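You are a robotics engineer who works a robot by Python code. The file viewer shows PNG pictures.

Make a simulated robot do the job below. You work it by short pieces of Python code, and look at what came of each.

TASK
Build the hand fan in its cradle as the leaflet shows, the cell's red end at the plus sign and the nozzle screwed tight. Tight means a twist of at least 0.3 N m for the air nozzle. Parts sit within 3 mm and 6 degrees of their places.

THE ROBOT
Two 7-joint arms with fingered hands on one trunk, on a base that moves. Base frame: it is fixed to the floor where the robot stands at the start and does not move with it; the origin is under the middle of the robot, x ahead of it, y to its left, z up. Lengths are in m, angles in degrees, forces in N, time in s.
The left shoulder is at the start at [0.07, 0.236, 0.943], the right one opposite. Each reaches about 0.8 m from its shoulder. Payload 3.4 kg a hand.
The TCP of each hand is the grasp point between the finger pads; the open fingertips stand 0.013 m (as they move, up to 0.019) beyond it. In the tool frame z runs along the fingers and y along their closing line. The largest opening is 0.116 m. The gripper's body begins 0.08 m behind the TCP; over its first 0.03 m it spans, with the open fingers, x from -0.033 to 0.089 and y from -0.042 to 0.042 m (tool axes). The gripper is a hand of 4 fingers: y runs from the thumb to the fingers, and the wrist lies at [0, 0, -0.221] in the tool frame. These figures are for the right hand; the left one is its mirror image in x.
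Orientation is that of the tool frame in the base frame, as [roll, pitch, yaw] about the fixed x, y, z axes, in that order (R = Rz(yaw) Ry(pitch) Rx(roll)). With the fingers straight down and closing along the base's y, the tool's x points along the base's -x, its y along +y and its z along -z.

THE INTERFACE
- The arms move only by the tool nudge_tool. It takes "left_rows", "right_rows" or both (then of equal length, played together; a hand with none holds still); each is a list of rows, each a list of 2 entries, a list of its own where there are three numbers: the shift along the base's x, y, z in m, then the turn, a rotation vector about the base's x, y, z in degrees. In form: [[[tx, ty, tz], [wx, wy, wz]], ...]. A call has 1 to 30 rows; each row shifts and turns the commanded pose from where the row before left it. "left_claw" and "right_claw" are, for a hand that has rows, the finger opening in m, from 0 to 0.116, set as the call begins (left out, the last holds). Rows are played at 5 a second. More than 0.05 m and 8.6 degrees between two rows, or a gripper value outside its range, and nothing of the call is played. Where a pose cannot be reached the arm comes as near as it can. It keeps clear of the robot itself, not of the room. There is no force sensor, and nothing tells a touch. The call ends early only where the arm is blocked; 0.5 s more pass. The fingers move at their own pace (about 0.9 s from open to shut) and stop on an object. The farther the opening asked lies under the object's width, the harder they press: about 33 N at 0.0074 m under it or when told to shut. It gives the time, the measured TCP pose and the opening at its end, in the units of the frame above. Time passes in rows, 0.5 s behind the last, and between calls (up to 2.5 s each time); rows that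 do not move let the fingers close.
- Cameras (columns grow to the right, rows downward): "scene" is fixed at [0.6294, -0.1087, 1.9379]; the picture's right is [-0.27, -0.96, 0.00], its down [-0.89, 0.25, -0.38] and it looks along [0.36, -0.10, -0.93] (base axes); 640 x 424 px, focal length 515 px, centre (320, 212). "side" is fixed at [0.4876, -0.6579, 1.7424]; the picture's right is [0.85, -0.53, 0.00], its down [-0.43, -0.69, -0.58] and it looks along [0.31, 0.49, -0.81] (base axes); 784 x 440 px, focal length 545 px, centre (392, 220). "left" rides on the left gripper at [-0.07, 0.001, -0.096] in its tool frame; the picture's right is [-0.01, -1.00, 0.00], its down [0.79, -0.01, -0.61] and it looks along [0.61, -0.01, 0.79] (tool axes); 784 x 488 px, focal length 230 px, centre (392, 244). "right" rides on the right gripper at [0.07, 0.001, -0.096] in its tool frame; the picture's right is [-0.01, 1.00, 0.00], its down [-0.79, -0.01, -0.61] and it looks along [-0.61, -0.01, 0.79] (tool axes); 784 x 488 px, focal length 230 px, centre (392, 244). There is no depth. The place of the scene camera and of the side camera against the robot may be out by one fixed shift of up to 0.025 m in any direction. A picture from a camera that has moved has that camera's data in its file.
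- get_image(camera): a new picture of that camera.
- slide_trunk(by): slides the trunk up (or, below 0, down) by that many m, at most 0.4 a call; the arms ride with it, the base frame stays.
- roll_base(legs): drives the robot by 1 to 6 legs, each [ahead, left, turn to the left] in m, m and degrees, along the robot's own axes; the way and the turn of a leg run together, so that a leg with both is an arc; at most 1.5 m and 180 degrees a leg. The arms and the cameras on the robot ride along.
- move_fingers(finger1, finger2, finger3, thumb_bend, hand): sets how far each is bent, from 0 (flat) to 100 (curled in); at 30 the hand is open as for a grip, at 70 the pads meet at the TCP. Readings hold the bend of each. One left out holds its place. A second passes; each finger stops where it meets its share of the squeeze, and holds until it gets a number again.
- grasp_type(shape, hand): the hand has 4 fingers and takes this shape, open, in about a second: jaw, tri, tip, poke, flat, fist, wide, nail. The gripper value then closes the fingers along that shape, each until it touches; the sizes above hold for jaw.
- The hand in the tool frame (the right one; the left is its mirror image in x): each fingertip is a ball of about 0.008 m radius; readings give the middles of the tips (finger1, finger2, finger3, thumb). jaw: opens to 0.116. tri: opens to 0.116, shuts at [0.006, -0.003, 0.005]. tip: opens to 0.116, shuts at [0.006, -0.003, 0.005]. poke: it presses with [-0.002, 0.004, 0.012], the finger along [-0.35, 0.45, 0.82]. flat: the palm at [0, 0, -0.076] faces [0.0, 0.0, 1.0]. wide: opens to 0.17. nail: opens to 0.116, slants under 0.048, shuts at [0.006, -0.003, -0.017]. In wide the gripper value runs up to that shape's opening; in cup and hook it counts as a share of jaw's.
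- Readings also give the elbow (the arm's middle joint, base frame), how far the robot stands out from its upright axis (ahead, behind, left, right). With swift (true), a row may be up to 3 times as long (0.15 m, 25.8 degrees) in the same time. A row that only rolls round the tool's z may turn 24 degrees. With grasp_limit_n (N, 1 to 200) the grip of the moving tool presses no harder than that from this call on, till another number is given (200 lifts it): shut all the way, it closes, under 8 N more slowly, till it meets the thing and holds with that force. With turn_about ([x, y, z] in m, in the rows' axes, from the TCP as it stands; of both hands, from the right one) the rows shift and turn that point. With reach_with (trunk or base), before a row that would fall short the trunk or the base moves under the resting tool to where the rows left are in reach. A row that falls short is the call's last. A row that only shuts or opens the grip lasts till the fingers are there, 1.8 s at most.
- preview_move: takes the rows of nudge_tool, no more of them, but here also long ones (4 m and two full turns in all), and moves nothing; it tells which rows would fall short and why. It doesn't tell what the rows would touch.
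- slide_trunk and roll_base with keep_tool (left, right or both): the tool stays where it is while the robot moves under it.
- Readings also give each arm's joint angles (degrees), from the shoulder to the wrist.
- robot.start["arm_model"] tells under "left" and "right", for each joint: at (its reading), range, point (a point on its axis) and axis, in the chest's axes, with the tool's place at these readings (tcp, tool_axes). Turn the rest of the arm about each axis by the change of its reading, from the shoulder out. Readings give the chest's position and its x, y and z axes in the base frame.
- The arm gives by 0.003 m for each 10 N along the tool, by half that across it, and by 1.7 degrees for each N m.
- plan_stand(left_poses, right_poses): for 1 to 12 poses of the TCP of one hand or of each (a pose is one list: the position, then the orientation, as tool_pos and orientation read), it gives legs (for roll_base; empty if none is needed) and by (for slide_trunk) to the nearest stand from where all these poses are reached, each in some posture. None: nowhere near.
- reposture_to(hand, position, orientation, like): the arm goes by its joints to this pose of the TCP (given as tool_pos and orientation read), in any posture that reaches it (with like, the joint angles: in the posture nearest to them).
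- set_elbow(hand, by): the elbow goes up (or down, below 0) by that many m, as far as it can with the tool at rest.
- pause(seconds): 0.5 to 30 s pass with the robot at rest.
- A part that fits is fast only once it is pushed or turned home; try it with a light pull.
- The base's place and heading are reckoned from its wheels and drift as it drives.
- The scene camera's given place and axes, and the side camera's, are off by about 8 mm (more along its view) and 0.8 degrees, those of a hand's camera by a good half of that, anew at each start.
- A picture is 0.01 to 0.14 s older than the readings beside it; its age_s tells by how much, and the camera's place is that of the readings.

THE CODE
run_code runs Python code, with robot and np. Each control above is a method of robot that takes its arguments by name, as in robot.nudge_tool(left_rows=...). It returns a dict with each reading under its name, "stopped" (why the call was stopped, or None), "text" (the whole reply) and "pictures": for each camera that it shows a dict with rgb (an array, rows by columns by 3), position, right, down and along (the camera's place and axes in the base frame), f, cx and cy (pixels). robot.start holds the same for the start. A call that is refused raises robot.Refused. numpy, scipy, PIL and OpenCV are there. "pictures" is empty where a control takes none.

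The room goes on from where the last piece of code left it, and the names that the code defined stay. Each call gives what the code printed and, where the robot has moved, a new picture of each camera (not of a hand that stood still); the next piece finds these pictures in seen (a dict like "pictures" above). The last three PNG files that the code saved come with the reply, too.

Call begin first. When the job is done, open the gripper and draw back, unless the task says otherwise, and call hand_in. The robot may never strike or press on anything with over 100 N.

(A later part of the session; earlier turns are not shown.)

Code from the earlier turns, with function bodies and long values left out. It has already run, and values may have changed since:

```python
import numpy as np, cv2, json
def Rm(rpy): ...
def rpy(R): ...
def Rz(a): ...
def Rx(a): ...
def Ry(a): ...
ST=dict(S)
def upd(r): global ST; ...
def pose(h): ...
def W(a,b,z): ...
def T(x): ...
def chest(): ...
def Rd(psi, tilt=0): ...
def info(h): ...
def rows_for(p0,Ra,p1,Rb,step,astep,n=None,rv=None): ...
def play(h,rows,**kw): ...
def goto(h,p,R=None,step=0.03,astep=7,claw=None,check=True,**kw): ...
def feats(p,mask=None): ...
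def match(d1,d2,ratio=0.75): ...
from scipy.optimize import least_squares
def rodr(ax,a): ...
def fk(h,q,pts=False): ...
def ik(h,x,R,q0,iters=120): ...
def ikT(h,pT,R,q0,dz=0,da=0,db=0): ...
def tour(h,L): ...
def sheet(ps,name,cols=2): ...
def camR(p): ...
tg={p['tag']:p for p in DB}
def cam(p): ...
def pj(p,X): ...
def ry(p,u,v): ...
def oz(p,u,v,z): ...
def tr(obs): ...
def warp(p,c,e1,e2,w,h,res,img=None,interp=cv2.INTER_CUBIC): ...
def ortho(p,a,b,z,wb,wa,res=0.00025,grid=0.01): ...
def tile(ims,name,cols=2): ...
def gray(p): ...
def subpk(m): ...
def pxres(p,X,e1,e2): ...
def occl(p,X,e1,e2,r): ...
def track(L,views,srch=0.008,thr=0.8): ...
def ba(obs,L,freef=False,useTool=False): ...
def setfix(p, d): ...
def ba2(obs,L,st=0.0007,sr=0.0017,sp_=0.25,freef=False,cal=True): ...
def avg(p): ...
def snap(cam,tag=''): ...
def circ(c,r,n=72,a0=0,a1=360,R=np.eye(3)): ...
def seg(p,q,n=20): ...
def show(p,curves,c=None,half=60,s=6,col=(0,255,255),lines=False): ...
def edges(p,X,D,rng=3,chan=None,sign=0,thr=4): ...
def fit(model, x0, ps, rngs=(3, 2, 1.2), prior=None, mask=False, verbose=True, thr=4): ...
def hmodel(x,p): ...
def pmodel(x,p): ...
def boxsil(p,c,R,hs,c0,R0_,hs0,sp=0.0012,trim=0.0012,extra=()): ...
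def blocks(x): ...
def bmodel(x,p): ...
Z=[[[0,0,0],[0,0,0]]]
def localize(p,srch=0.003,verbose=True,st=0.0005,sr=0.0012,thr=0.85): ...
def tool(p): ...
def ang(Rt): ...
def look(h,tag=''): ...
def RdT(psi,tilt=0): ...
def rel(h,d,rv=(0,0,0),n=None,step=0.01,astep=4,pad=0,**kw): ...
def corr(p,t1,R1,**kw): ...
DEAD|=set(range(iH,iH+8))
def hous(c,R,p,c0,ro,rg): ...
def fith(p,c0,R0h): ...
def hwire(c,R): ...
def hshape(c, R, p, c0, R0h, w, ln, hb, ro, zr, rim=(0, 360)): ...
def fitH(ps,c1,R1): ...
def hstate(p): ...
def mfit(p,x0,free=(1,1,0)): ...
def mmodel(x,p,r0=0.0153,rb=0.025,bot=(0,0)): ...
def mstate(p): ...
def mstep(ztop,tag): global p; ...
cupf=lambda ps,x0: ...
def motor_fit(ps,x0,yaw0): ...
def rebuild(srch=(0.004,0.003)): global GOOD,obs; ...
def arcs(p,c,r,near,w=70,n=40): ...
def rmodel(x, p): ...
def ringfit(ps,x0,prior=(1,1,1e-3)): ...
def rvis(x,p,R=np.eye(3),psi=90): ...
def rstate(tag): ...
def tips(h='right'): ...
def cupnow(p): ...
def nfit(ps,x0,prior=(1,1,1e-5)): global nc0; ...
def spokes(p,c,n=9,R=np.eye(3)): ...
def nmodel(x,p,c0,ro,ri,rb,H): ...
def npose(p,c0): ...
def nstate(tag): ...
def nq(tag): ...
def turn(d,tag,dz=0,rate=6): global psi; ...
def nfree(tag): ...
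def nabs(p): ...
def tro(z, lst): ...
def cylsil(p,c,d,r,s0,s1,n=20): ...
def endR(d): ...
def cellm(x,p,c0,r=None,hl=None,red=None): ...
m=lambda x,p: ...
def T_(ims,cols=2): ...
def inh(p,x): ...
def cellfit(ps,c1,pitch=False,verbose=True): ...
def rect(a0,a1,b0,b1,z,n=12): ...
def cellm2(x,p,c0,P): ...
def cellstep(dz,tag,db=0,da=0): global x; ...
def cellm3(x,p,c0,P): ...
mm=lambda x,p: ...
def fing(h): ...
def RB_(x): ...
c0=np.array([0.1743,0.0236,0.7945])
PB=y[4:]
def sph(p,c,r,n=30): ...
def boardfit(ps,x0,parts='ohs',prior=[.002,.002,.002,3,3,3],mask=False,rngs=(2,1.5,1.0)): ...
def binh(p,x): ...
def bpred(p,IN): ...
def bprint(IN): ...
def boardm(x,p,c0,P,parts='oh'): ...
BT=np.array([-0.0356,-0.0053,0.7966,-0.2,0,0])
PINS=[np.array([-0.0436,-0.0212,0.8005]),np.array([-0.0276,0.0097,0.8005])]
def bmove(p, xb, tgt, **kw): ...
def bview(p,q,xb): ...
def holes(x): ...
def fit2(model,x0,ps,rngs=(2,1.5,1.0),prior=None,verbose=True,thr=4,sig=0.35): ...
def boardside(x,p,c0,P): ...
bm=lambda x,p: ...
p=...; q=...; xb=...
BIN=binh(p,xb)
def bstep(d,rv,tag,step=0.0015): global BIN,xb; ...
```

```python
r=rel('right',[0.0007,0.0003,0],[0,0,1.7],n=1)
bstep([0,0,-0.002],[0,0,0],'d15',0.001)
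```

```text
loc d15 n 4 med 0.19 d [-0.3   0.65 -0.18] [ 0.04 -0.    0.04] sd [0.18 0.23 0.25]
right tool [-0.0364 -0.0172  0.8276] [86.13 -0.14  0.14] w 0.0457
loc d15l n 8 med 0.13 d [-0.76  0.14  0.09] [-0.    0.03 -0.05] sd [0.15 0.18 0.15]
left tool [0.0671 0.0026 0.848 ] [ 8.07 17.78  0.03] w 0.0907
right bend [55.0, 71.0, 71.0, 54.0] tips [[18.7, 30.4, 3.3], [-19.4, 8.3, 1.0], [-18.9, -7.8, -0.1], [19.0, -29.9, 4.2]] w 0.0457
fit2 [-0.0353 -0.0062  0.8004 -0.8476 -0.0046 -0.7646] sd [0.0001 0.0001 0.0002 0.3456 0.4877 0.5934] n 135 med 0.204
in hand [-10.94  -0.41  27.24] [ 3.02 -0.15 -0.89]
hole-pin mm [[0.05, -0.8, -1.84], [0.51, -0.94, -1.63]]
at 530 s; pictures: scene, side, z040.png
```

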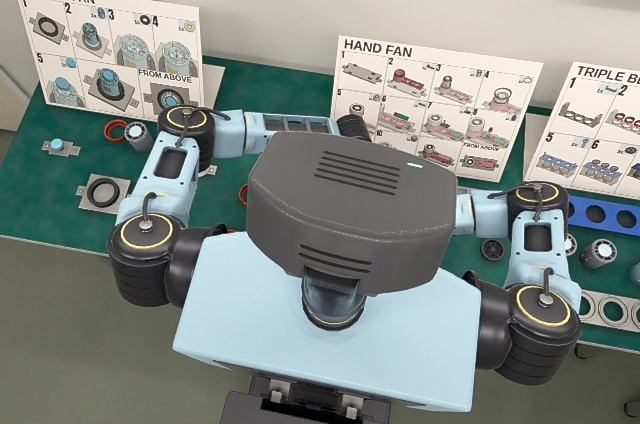

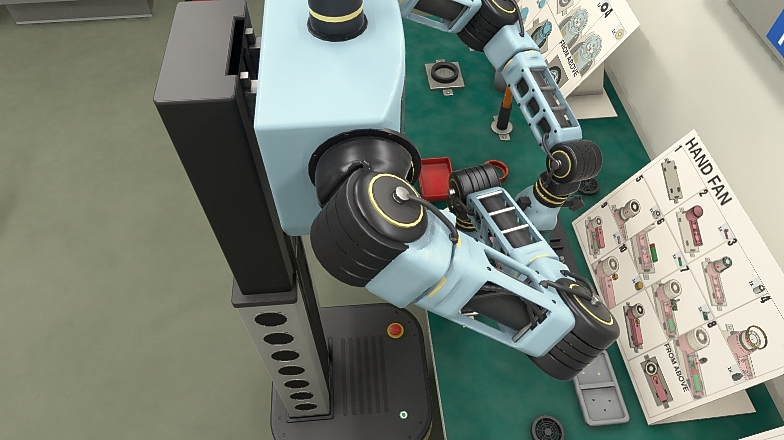

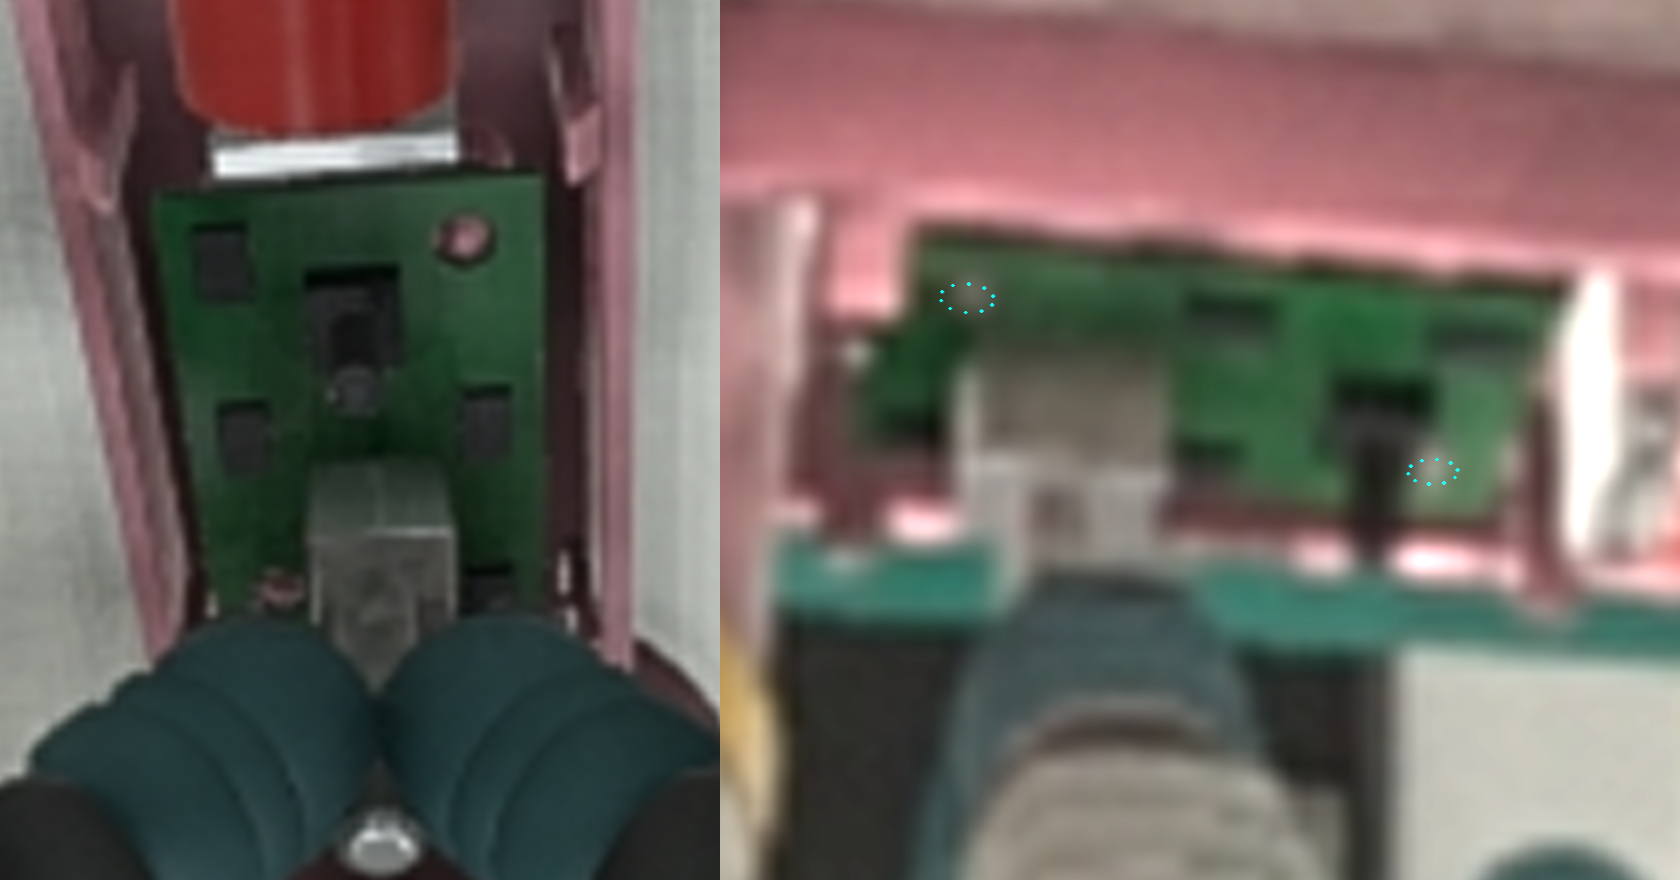

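```python
bstep([0,0,-0.0022],[0,0,0],'d16',0.001)
bstep([0,0,-0.0022],[0,0,0],'d17',0.001)
```

```text
loc d16 n 4 med 0.03 d [ 0.07 -0.34 -0.02] [ 0.01 -0.01 -0.01] sd [0.17 0.17 0.21]
right tool [-0.0365 -0.0169  0.8254] [86.1  -0.15  0.1 ] w 0.0457
loc d16l n 8 med 0.12 d [-0.72  0.16  0.09] [ 0.    0.04 -0.04] sd [0.15 0.18 0.14]
left tool [0.0671 0.0026 0.848 ] [ 8.07 17.79  0.03] w 0.0907
right bend [55.0, 71.0, 71.0, 54.0] tips [[18.7, 30.4, 3.3], [-19.4, 8.3, 1.0], [-18.9, -7.8, -0.1], [19.0, -29.9, 4.2]] w 0.0457
fit2 [-0.0353 -0.0055  0.7983 -1.3843 -1.8445 -1.0286] sd [0.0001 0.0002 0.0002 0.3104 0.5801 0.5876] n 119 med 0.21
in hand [-11.45  -0.44  27.07] [ 2.51 -2.   -1.12]
hole-pin mm [[-0.04, -0.0, -3.4], [0.7, -0.3, -4.11]]
loc d17 n 4 med 0.07 d [0.39 0.32 0.22] [ 0.04 -0.02  0.  ] sd [0.18 0.18 0.22]
right tool [-0.0361 -0.0165  0.8235] [86.09 -0.15  0.1 ] w 0.0457
loc d17l n 8 med 0.1 d [-0.63  0.16  0.19] [-0.01  0.03 -0.05] sd [0.16 0.18 0.15]
left tool [0.067  0.0025 0.8481] [ 8.06 17.78  0.02] w 0.0907
right bend [55.0, 71.0, 71.0, 54.0] tips [[18.7, 30.4, 3.3], [-18.4, 6.9, 1.7], [-18.5, -7.5, 0.3], [19.0, -29.9, 4.2]] w 0.0457
fit2 [-0.0355 -0.0048  0.7968 -1.2327 -2.9752 -1.2312] sd [0.0001 0.0002 0.0002 0.326  0.6649 0.5542] n 130 med 0.267
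in hand [-11.56   0.14  26.73] [ 2.67 -3.13 -1.33]
hole-pin mm [[-0.25, 0.57, -4.63], [0.41, 0.3, -5.9]]
at 532 s; pictures: scene, right, side, z041.png, z042.png
```

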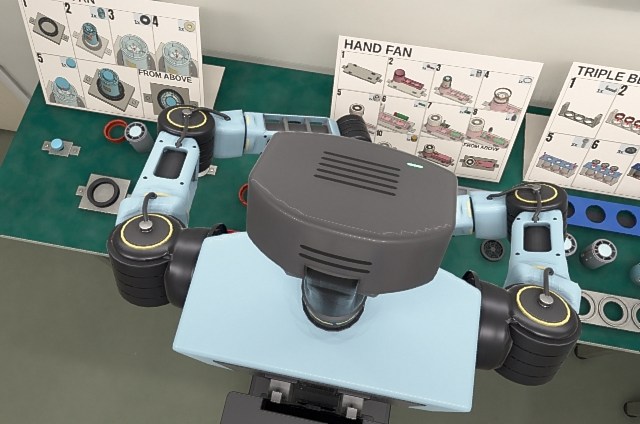

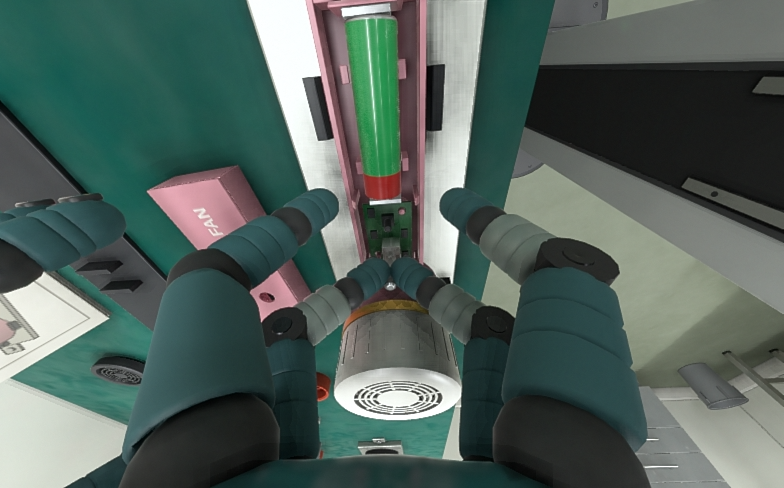

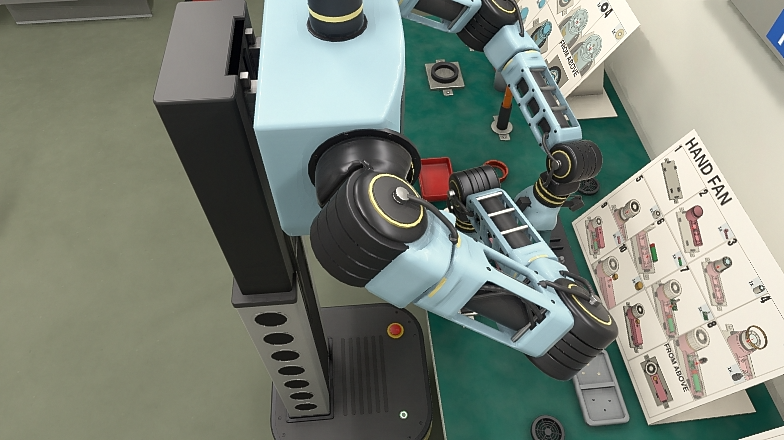

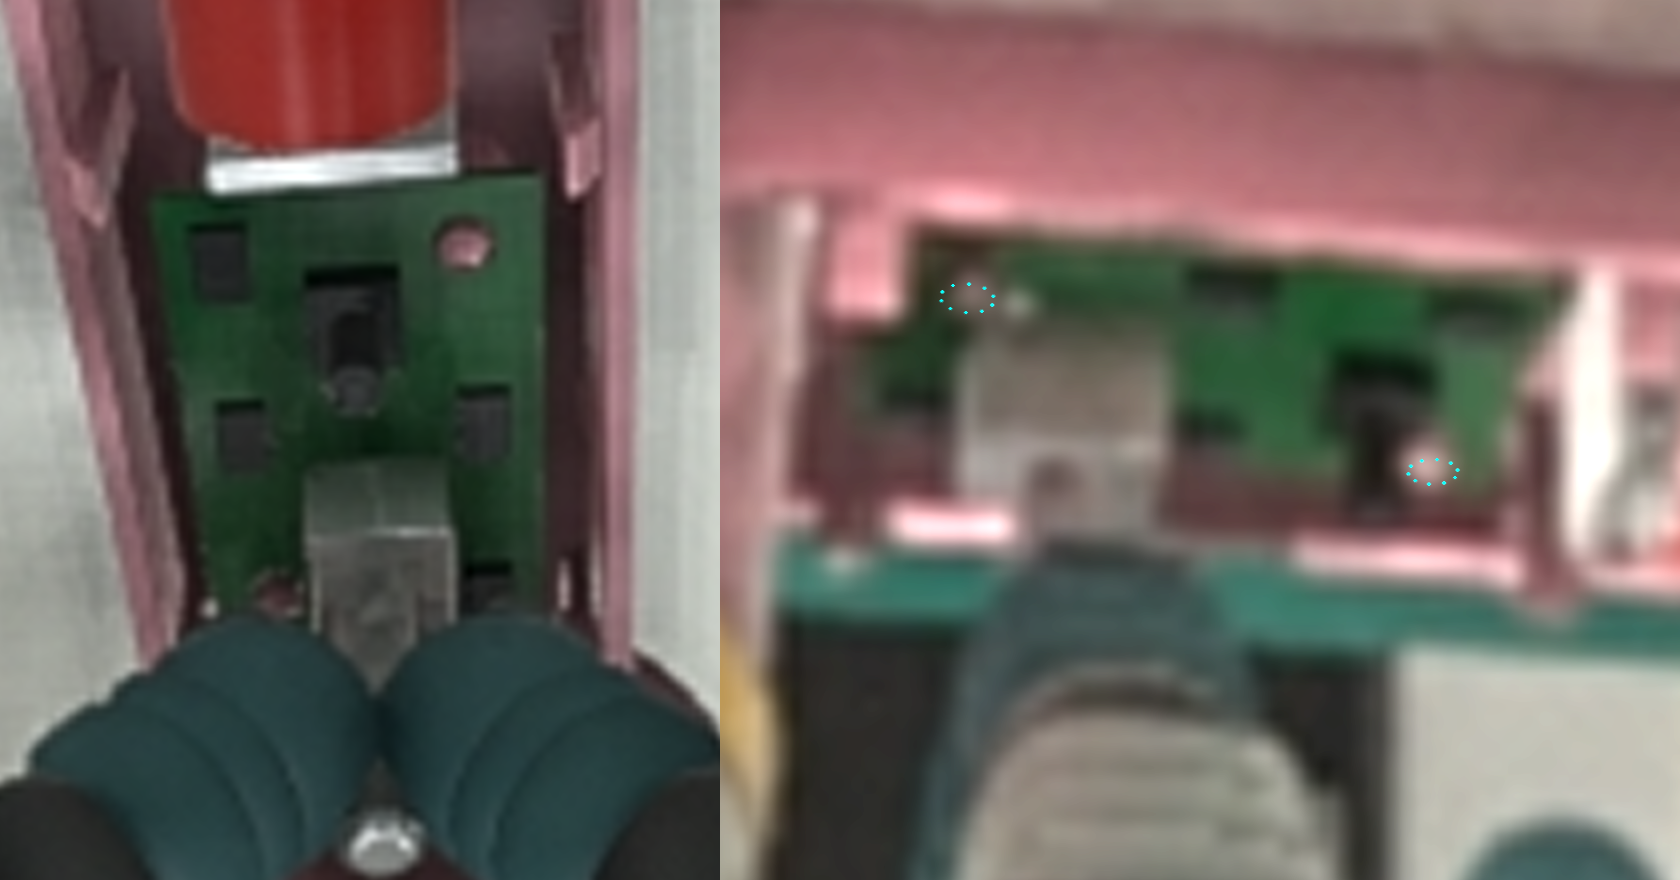

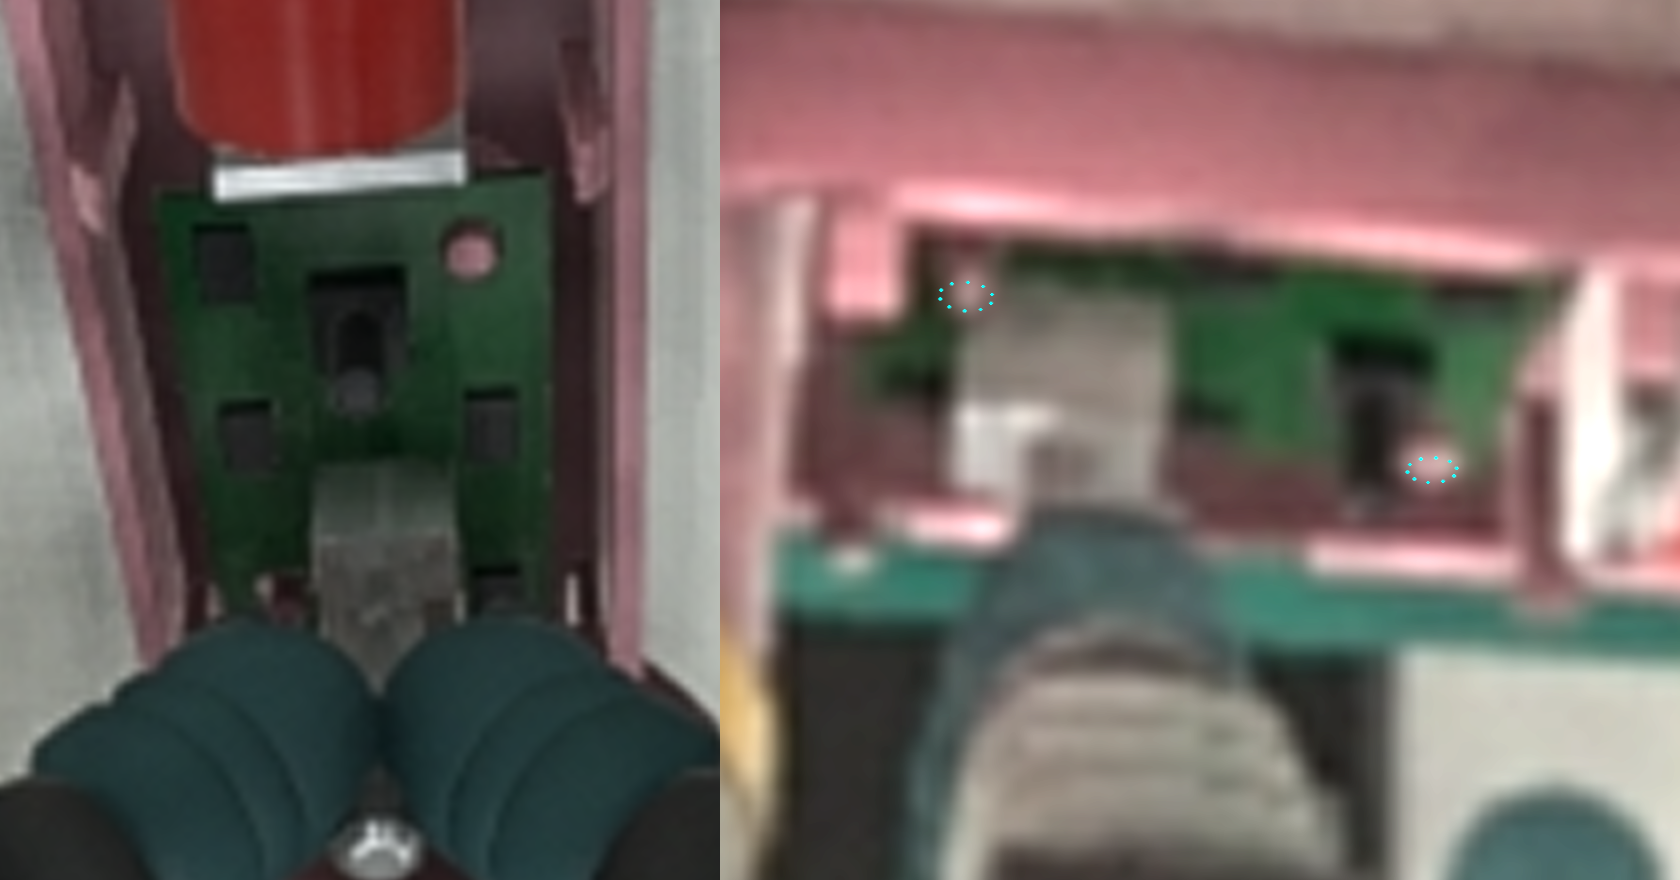

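```python
r=upd(robot.move_fingers(finger2=62,finger3=62,hand='right'));r=upd(robot.pause(seconds=0.6));fing('right')
p=look('right','d18');q=look('left','d18l')
r=rel('right',[0,-0.002,0.024],step=0.006,pad=1)
p2=look('right','d19');q2=look('left','d19l')
bm2=lambda x,p:boardm(x,p,c0,PB,'St')+([seg(*[np.array(x[:3])+RB_(x)@[s*PB[0],v,0] for v in(-0.019,0.018)],24) for s in(1,-1)] if p['cam']=='right' else [])
xb=fit2(bm2,BT,[p,p2,q2],prior=[.001,.001,.001,2,2,2]);holes(xb)
T_([show(p,bm2(xb,p),c=(388,240),half=(35,55),s=7),show(p2,bm2(xb,p2),c=(388,215),half=(35,55),s=7),np.clip(show(q2,bm2(xb,q2),c=np.array([-0.0356,-0.0053,0.812]),half=(30,27.5),s=14)*1.5,0,255)[:,175:665]],3)
```

```text
right bend [55.0, 62.0, 63.0, 54.0] tips [[18.7, 30.4, 3.3], [-19.1, 18.8, 3.5], [-19.2, -19.5, 2.9], [19.0, -29.9, 4.2]] w 0.0457
loc d18 n 4 med 0.17 d [-0.3   0.06 -0.36] [ 0.02 -0.03  0.  ] sd [0.18 0.22 0.23]
right tool [-0.0357 -0.0166  0.8226] [86.11 -0.13  0.12] w 0.0457
loc d18l n 8 med 0.14 d [-0.68  0.17  0.11] [-0.    0.04 -0.04] sd [0.15 0.18 0.14]
left tool [0.0672 0.0026 0.848 ] [ 8.07 17.79  0.03] w 0.0907
loc d19 n 4 med 0.09 d [ 0.14  0.18 -0.04] [ 0.   -0.   -0.01] sd [0.26 0.21 0.34]
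right tool [-0.0373 -0.019   0.8469] [86.13 -0.13  0.11] w 0.0457
loc d19l n 8 med 0.12 d [-0.72  0.18  0.04] [ 0.    0.03 -0.04] sd [0.15 0.18 0.14]
left tool [0.0671 0.0026 0.848 ] [ 8.08 17.78  0.04] w 0.0907
fit2 [-0.0352 -0.0054  0.7963 -0.2519 -1.8269  0.0424] sd [0.0001 0.0004 0.0002 0.3236 0.9083 0.2113] n 216 med 0.321
hole-pin mm [[0.35, -0.12, -5.3], [0.49, -0.1, -6.3]]
at 535 s; pictures: scene, right, side, z043.png
```

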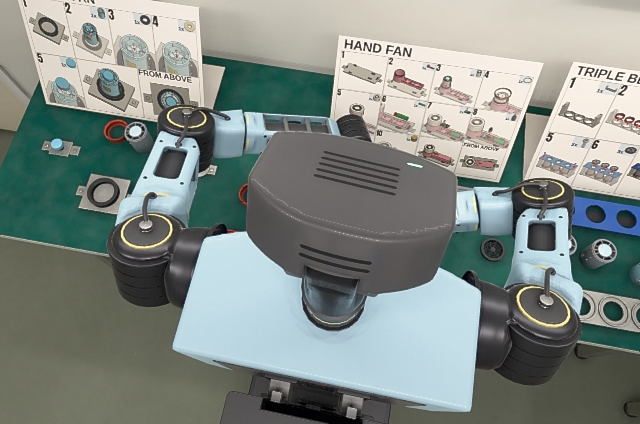

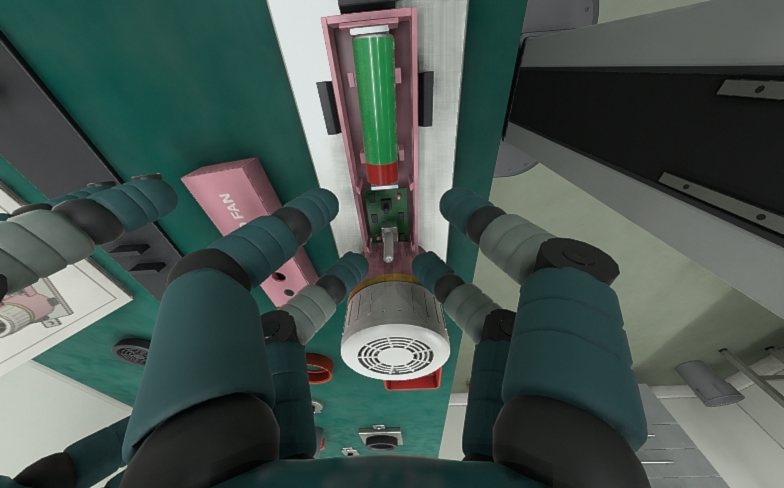

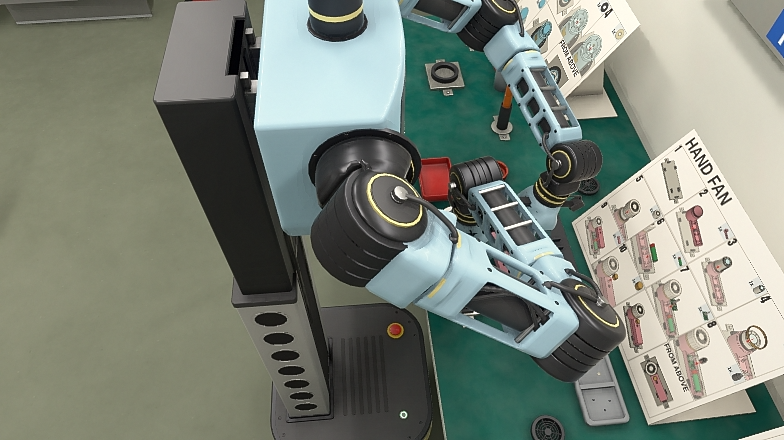

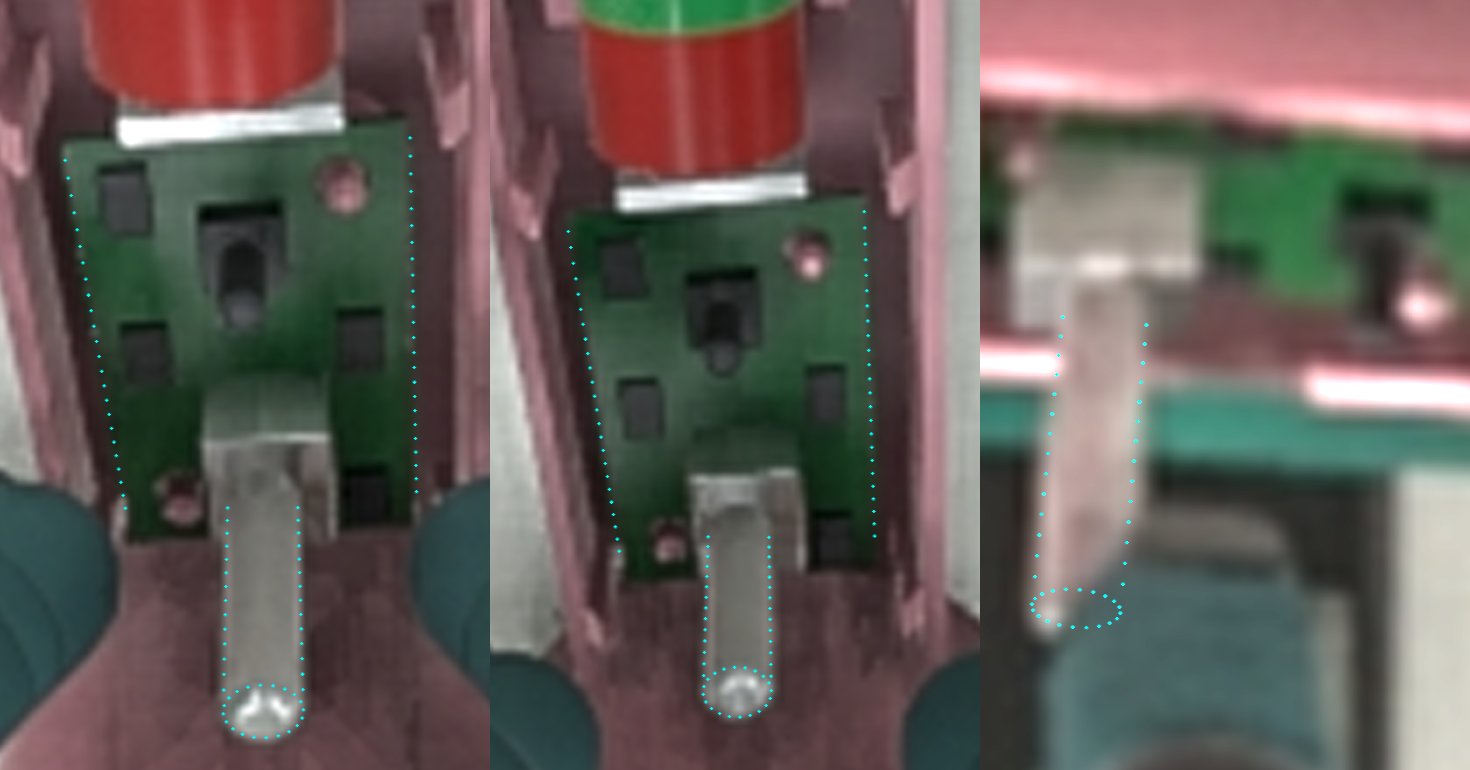

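```python
r=rel('right',[0,0,0.004],n=1)
r=play('right',Z*3,right_claw=0.0,grasp_limit_n=30);fing('right')
p=look('right','d20')
r=corr(p,[-0.0353,-0.0155,0.8455],RdT(87),step=0.004,pad=1)
p=look('right','d21');q=look('left','d21l')
def press(h,tag,n,dz=0.002,maxlag=0.0065):
    p=localize(snap(h,tag+'_s'));zc=tool(p)[0][2];z0=zc
    for i in range(n):
        r=rel(h,[0,0,-dz],n=1,pad=1);zc-=dz
        p=localize(snap(h,tag+'_%d'%i));t,R=tool(p);print('   cmd %.4f'%zc,t,'lag %.1f'%((t[2]-zc)*1e3),ST[h+'_gripper_width'],r['stopped'])
        if t[2]-zc>maxlag or r['stopped']: break
    return z0-zc
T_([show(p,[],c=(388,240),half=(35,55),s=7),np.clip(show(q,[],c=np.array([-0.0356,-0.0053,0.820]),half=(30,27.5),s=14)*1.5,0,255)[:,175:665]],2)
```

```text
right bend [71.0, 71.0, 71.0, 74.0] tips [[19.4, 6.0, 2.4], [-18.0, 4.9, 4.8], [-19.1, -5.5, 4.7], [19.5, -3.4, 1.9]] w 0.0
loc d20 n 7 med 0.21 d [ 0.23  0.29 -0.22] [-0.01  0.02  0.  ] sd [0.19 0.2  0.32]
right tool [-0.0365 -0.0183  0.8511] [86.1  -0.08  0.14] w 0.0
loc d21 n 6 med 0.07 d [0.06 0.49 0.36] [ 0.04 -0.06 -0.02] sd [0.17 0.18 0.31]
right tool [-0.0352 -0.0155  0.8458] [86.98 -0.18 -0.09] w 0.0
loc d21l n 8 med 0.13 d [-0.68  0.18  0.11] [-0.01  0.03 -0.05] sd [0.16 0.18 0.15]
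left tool [0.0672 0.0026 0.848 ] [ 8.06 17.78  0.02] w 0.0907
at 539 s; pictures: scene, right, side, z044.png
```

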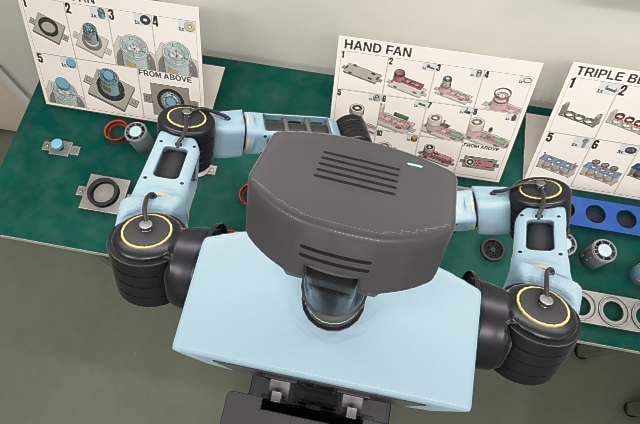

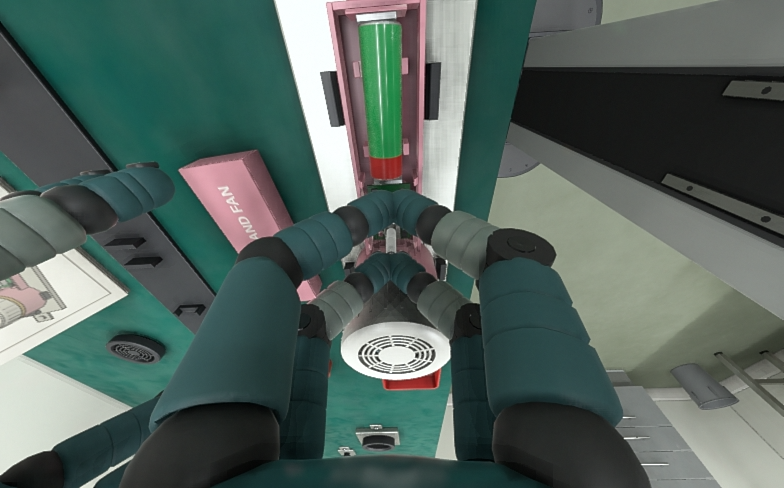

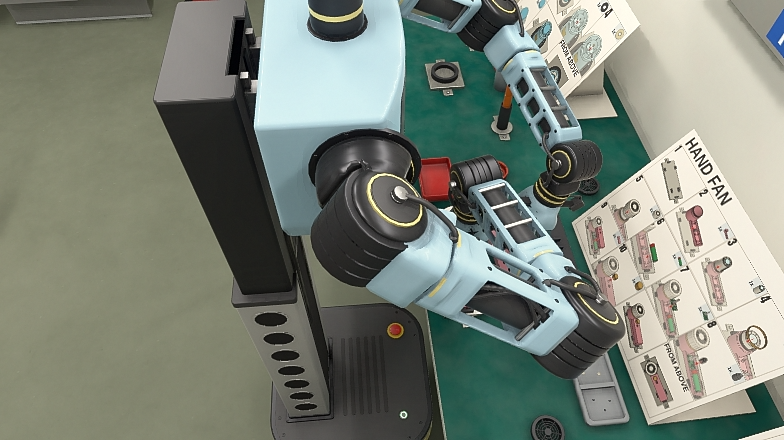

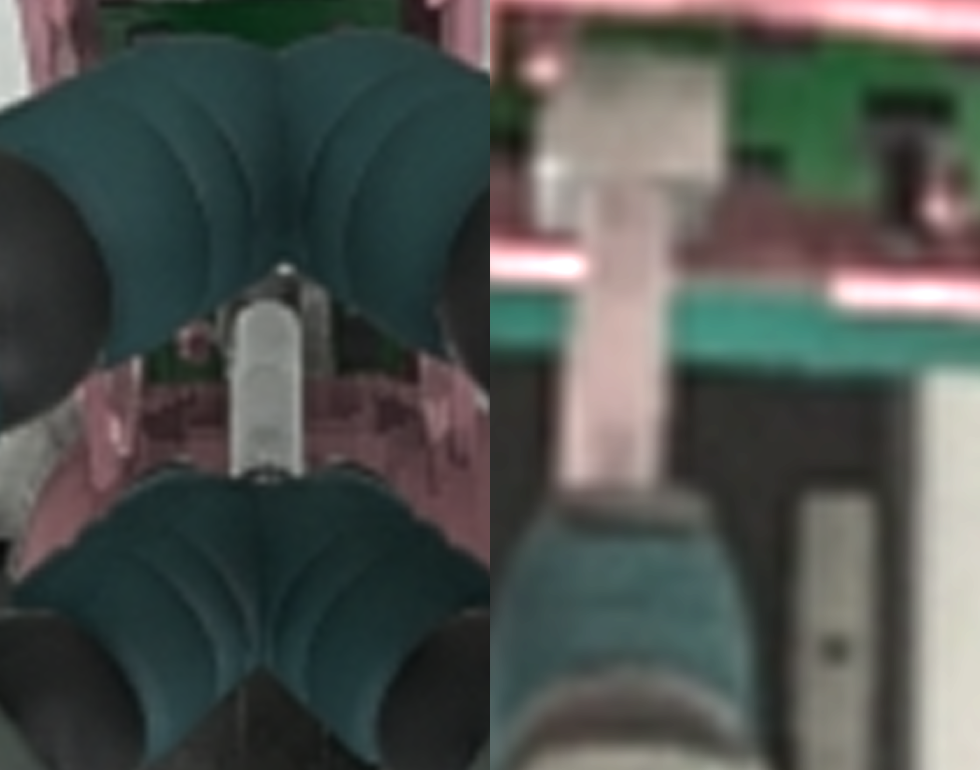

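```python
tot=press('right','d22',8,0.002,0.0062)
q=look('left','d22l')
r=rel('right',[0,0,tot+0.003],step=0.004,pad=1)
r=play('right',Z*2,right_claw=0.045)
p2=look('right','d23');q2=look('left','d23l')
for ps in ([tg['d19'],tg['d19l']],[p2,q2]):
    xb=fit2(bm2,BT,ps,prior=[.001,.001,.001,2,2,2]);holes(xb)
T_([np.clip(show(tg[t],[],c=pj(q2,[-0.0356,-0.0053,0.812]),half=(30,27.5),s=14)*1.5,0,255)[:,135:705] for t in ['d21l','d22l','d23l']],3)
```

```text
loc d22_s n 6 med 0.07 d [0.06 0.49 0.35] [ 0.04 -0.06 -0.02] sd [0.17 0.19 0.31]
loc d22_0 n 5 med 0.14 d [0.02 0.04 0.07] [-0.   -0.   -0.04] sd [0.19 0.18 0.31]
   cmd 0.8438 [-0.0351 -0.0154  0.8443] lag 0.5 0.0 None
loc d22_1 n 5 med 0.08 d [-0.2   0.06 -0.17] [ 0.01 -0.02 -0.03] sd [0.18 0.19 0.31]
   cmd 0.8418 [-0.0354 -0.0154  0.8432] lag 1.4 0.0 None
loc d22_2 n 5 med 0.19 d [-0.64  0.81  0.23] [ 0.06 -0.02  0.02] sd [0.25 0.22 0.34]
   cmd 0.8398 [-0.0354 -0.0156  0.8426] lag 2.8 0.0 None
loc d22_3 n 5 med 0.26 d [-0.14 -0.29  0.03] [ 0.   -0.04 -0.06] sd [0.2  0.2  0.32]
   cmd 0.8378 [-0.0356 -0.0154  0.842 ] lag 4.2 0.0 None
loc d22_4 n 5 med 0.25 d [-0.32 -0.07  0.16] [ 0.03 -0.05 -0.04] sd [0.21 0.2  0.32]
   cmd 0.8358 [-0.0357 -0.0153  0.8415] lag 5.7 0.0 None
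loc d22_5 n 5 med 0.21 d [0.08 0.35 0.3 ] [ 0.03 -0.04  0.  ] sd [0.21 0.2  0.32]
   cmd 0.8338 [-0.0355 -0.0149  0.8408] lag 7.0 0.0 None
loc d22l n 8 med 0.1 d [ 0.32  0.63 -0.16] [ 0.01 -0.   -0.04] sd [0.15 0.18 0.15]
left tool [0.0667 0.0022 0.8481] [ 8.11 17.74  0.05] w 0.0907
loc d23 n 6 med 0.15 d [-0.61 -0.19 -0.26] [-0.01 -0.01 -0.04] sd [0.19 0.2  0.32]
right tool [-0.0352 -0.0154  0.8489] [87.   -0.19 -0.1 ] w 0.0449
loc d23l n 8 med 0.12 d [-0.1  -0.17  0.57] [-0.03  0.03 -0.04] sd [0.16 0.18 0.15]
left tool [0.0672 0.0026 0.8481] [ 8.08 17.81  0.03] w 0.0907
fit2 [-0.0353 -0.0053  0.7962 -0.3819 -1.6314  0.1683] sd [0.0001 0.0004 0.0003 0.4212 0.9449 0.2977] n 130 med 0.269
hole-pin mm [[0.2, -0.02, -5.42], [0.41, -0.04, -6.35]]
fit2 [-0.0352 -0.0056  0.7959 -0.4171 -1.3043  0.0215] sd [0.0001 0.0005 0.0003 0.3959 1.0586 0.336 ] n 108 med 0.264
hole-pin mm [[0.27, -0.25, -5.83], [0.5, -0.28, -6.55]]
at 546 s; pictures: scene, right, side, z045.png
```

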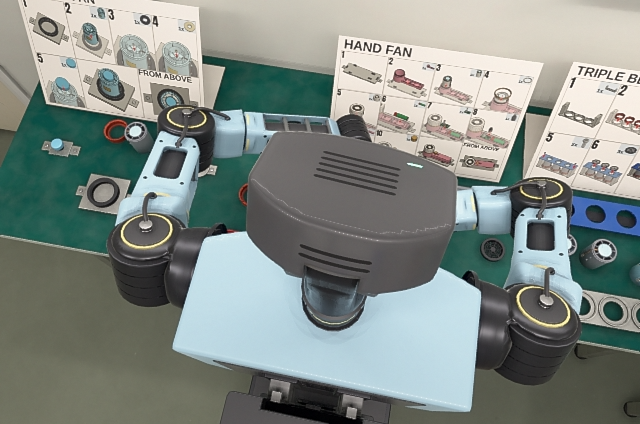

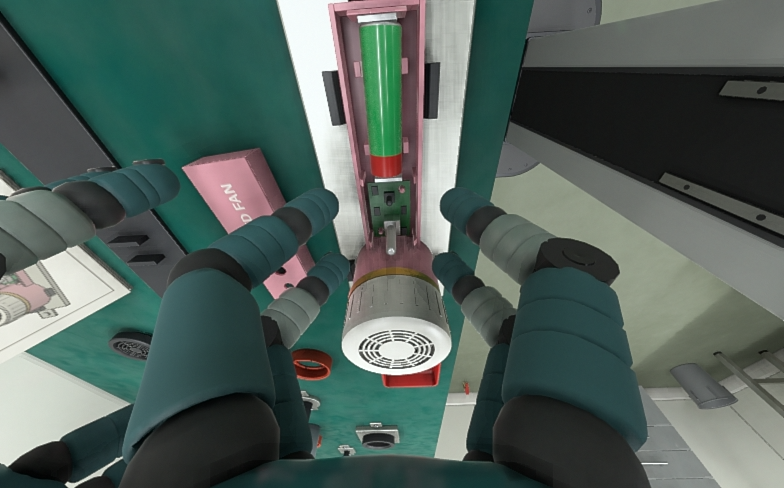

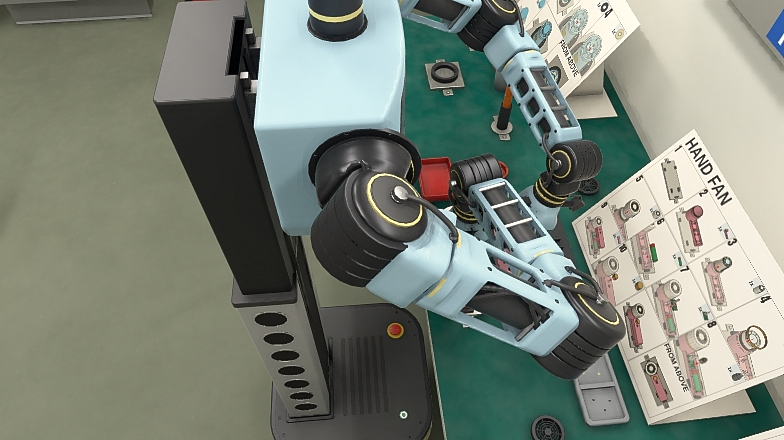

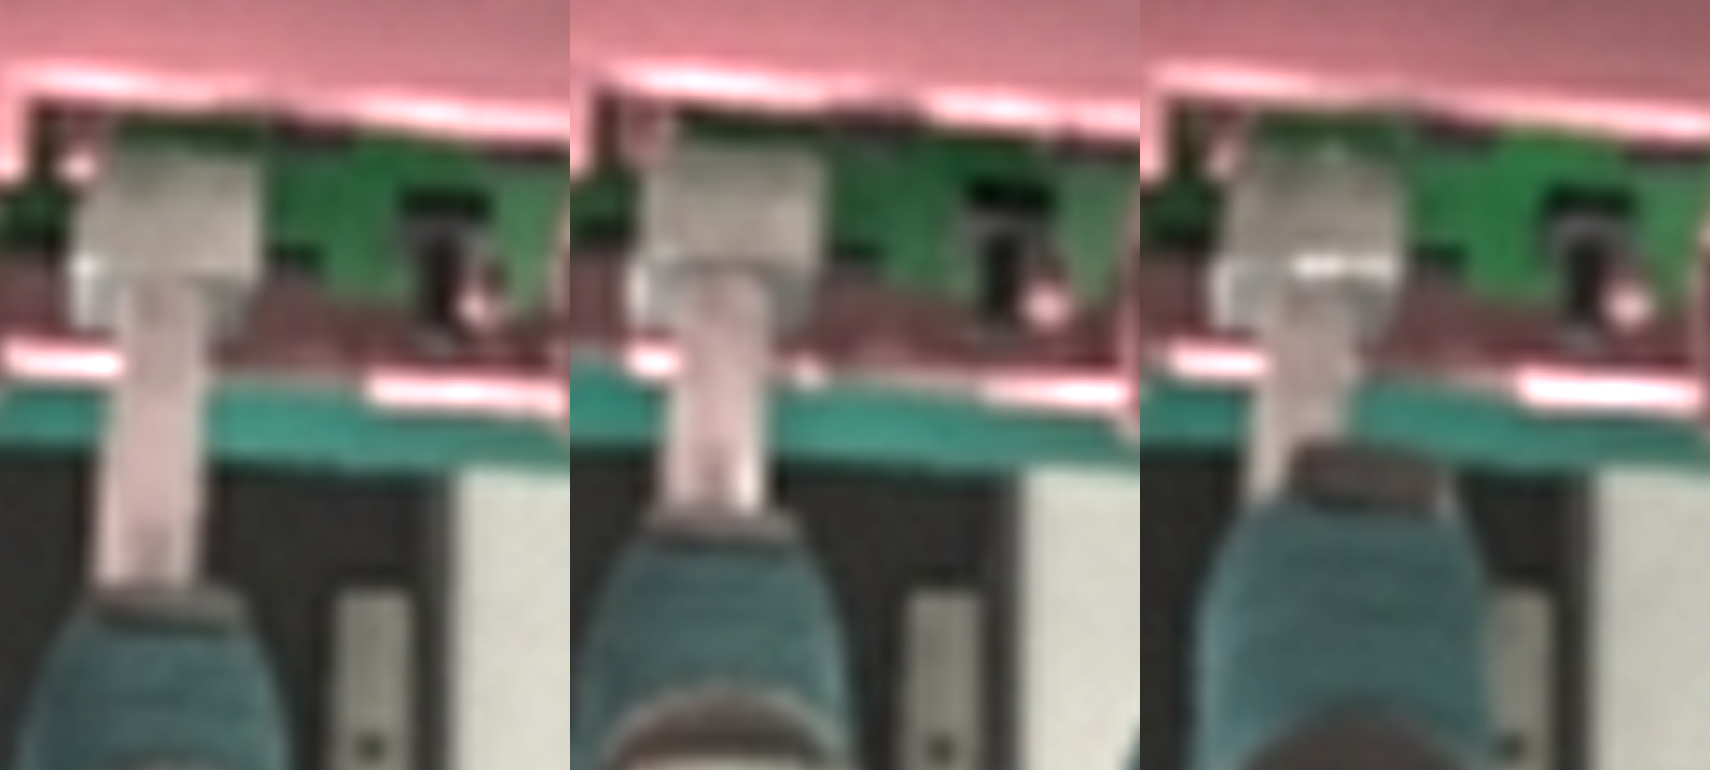

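```python
DEAD=set(DEAD)|{159,161} if isinstance(DEAD,set) else list(DEAD)+[159,161]
cb=np.array([0.1693,-0.0212,0.7990])
def btnm(x,p,P,parts='tsb'):
    rt,ht,rb,hb=P   # origin = shoulder middle; top radius/height, body radius/depth
    c=np.array(x[:3]);R=Rx(x[3])@Ry(x[4]);d=R[:,2];out=[]
    o=cam(p)[0]-c0b;a=np.degrees(np.arctan2(o[1],o[0]))
    if 't' in parts: out.append(circ(c+d*ht,rt,20,a+180-90,a+180+90,R))
    if 's' in parts: out+=cylsil(p,c,d,rb,-hb+0.001,-0.001,10)+cylsil(p,c,d,rt,0.003,ht-0.001,5)
    if 'b' in parts: out.append(circ(c-d*hb,rb,20,a-70,a+70,R))
    if 'h' in parts: out.append(circ(c,rb,20,a-80,a+80,R))
    return out
c0b=cb.copy()
ts=['b1','b5','b6','b7','d0','d5','d8','d10l','d10','j3','ce6','ce18']
T_([show(tg[t],btnm([*cb,0,0],tg[t],[0.0045,0.0083,0.0068,0.012],'tbh'),c=cb,half=(30,30),s=6) for t in ts],4)
```

```text
at 546 s; pictures: z046.png
```

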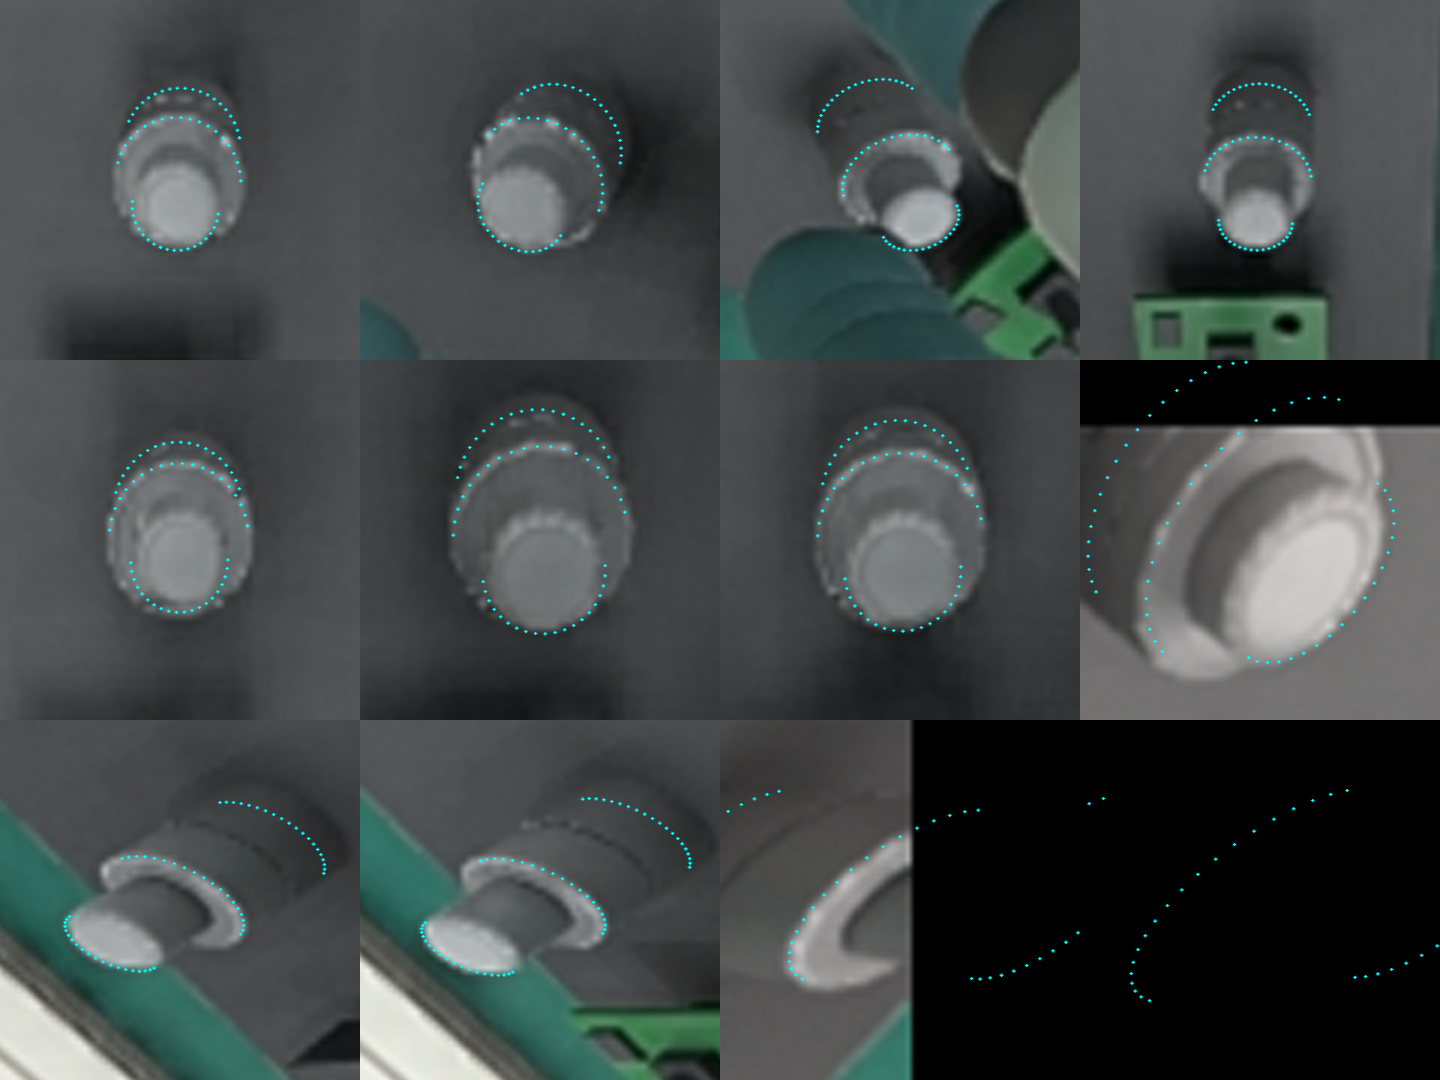

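```python
ps=[tg[t] for t in ['b1','b5','b7','d0','d5','d8','d10','j3']]
y=fit2(lambda y,p:btnm([*y[:3],0,0],p,y[3:],'th'),[*cb,0.0043,0.0083,0.007,0.016],ps,prior=[.001]*3+[.0005,.001,.0005,.001])
PBT=y[3:].copy();XBT=np.array([*y[:3],0,0]);print(PBT*1e3)
y2=fit2(lambda y,p:btnm(XBT,p,[*PBT[:3],y[0]],'b'),[0.016],[tg[t] for t in ['b7','d5','d10','j3']],prior=[.002],thr=2);PBT[3]=y2[0]
r=goto('right',W(-0.02,-0.04,0.852),Rd(125,0),claw=0.06);look('right','d24')
r=goto('right',W(-0.036,0.0-0.012,0.853),Rd(90,0),claw=0.06);look('right','d25')
T_([np.clip(ortho(tg[t],-0.0355,-0.017,0.807,0.024,0.024,0.00005,0.005)*1.6,0,255) for t in ['d18','d23','d24','d25','d19','d23l']],3)
```

```text
fit2 [ 0.1693 -0.0212  0.7992  0.0042  0.0083  0.0072  0.016 ] sd [0.     0.0001 0.0001 0.0001 0.0002 0.0001 0.001 ] n 305 med 0.235
[ 4.1776  8.2792  7.1643 16.    ]
fit2 [0.0159] sd [0.0001] n 72 med 0.204
loc d24 n 6 med 0.24 d [-0.39 -0.25  0.64] [-0.06  0.03 -0.  ] sd [0.16 0.13 0.13]
right tool [-0.022  -0.0398  0.8507] [124.92  -0.24  -0.  ] w 0.0597
loc d25 n 5 med 0.13 d [ 0.21  0.62 -0.32] [ 0.02 -0.01  0.03] sd [0.18 0.19 0.27]
right tool [-0.0362 -0.0128  0.8545] [90.03  0.21 -0.34] w 0.0597
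at 549 s; pictures: scene, right, side, z047.png
```

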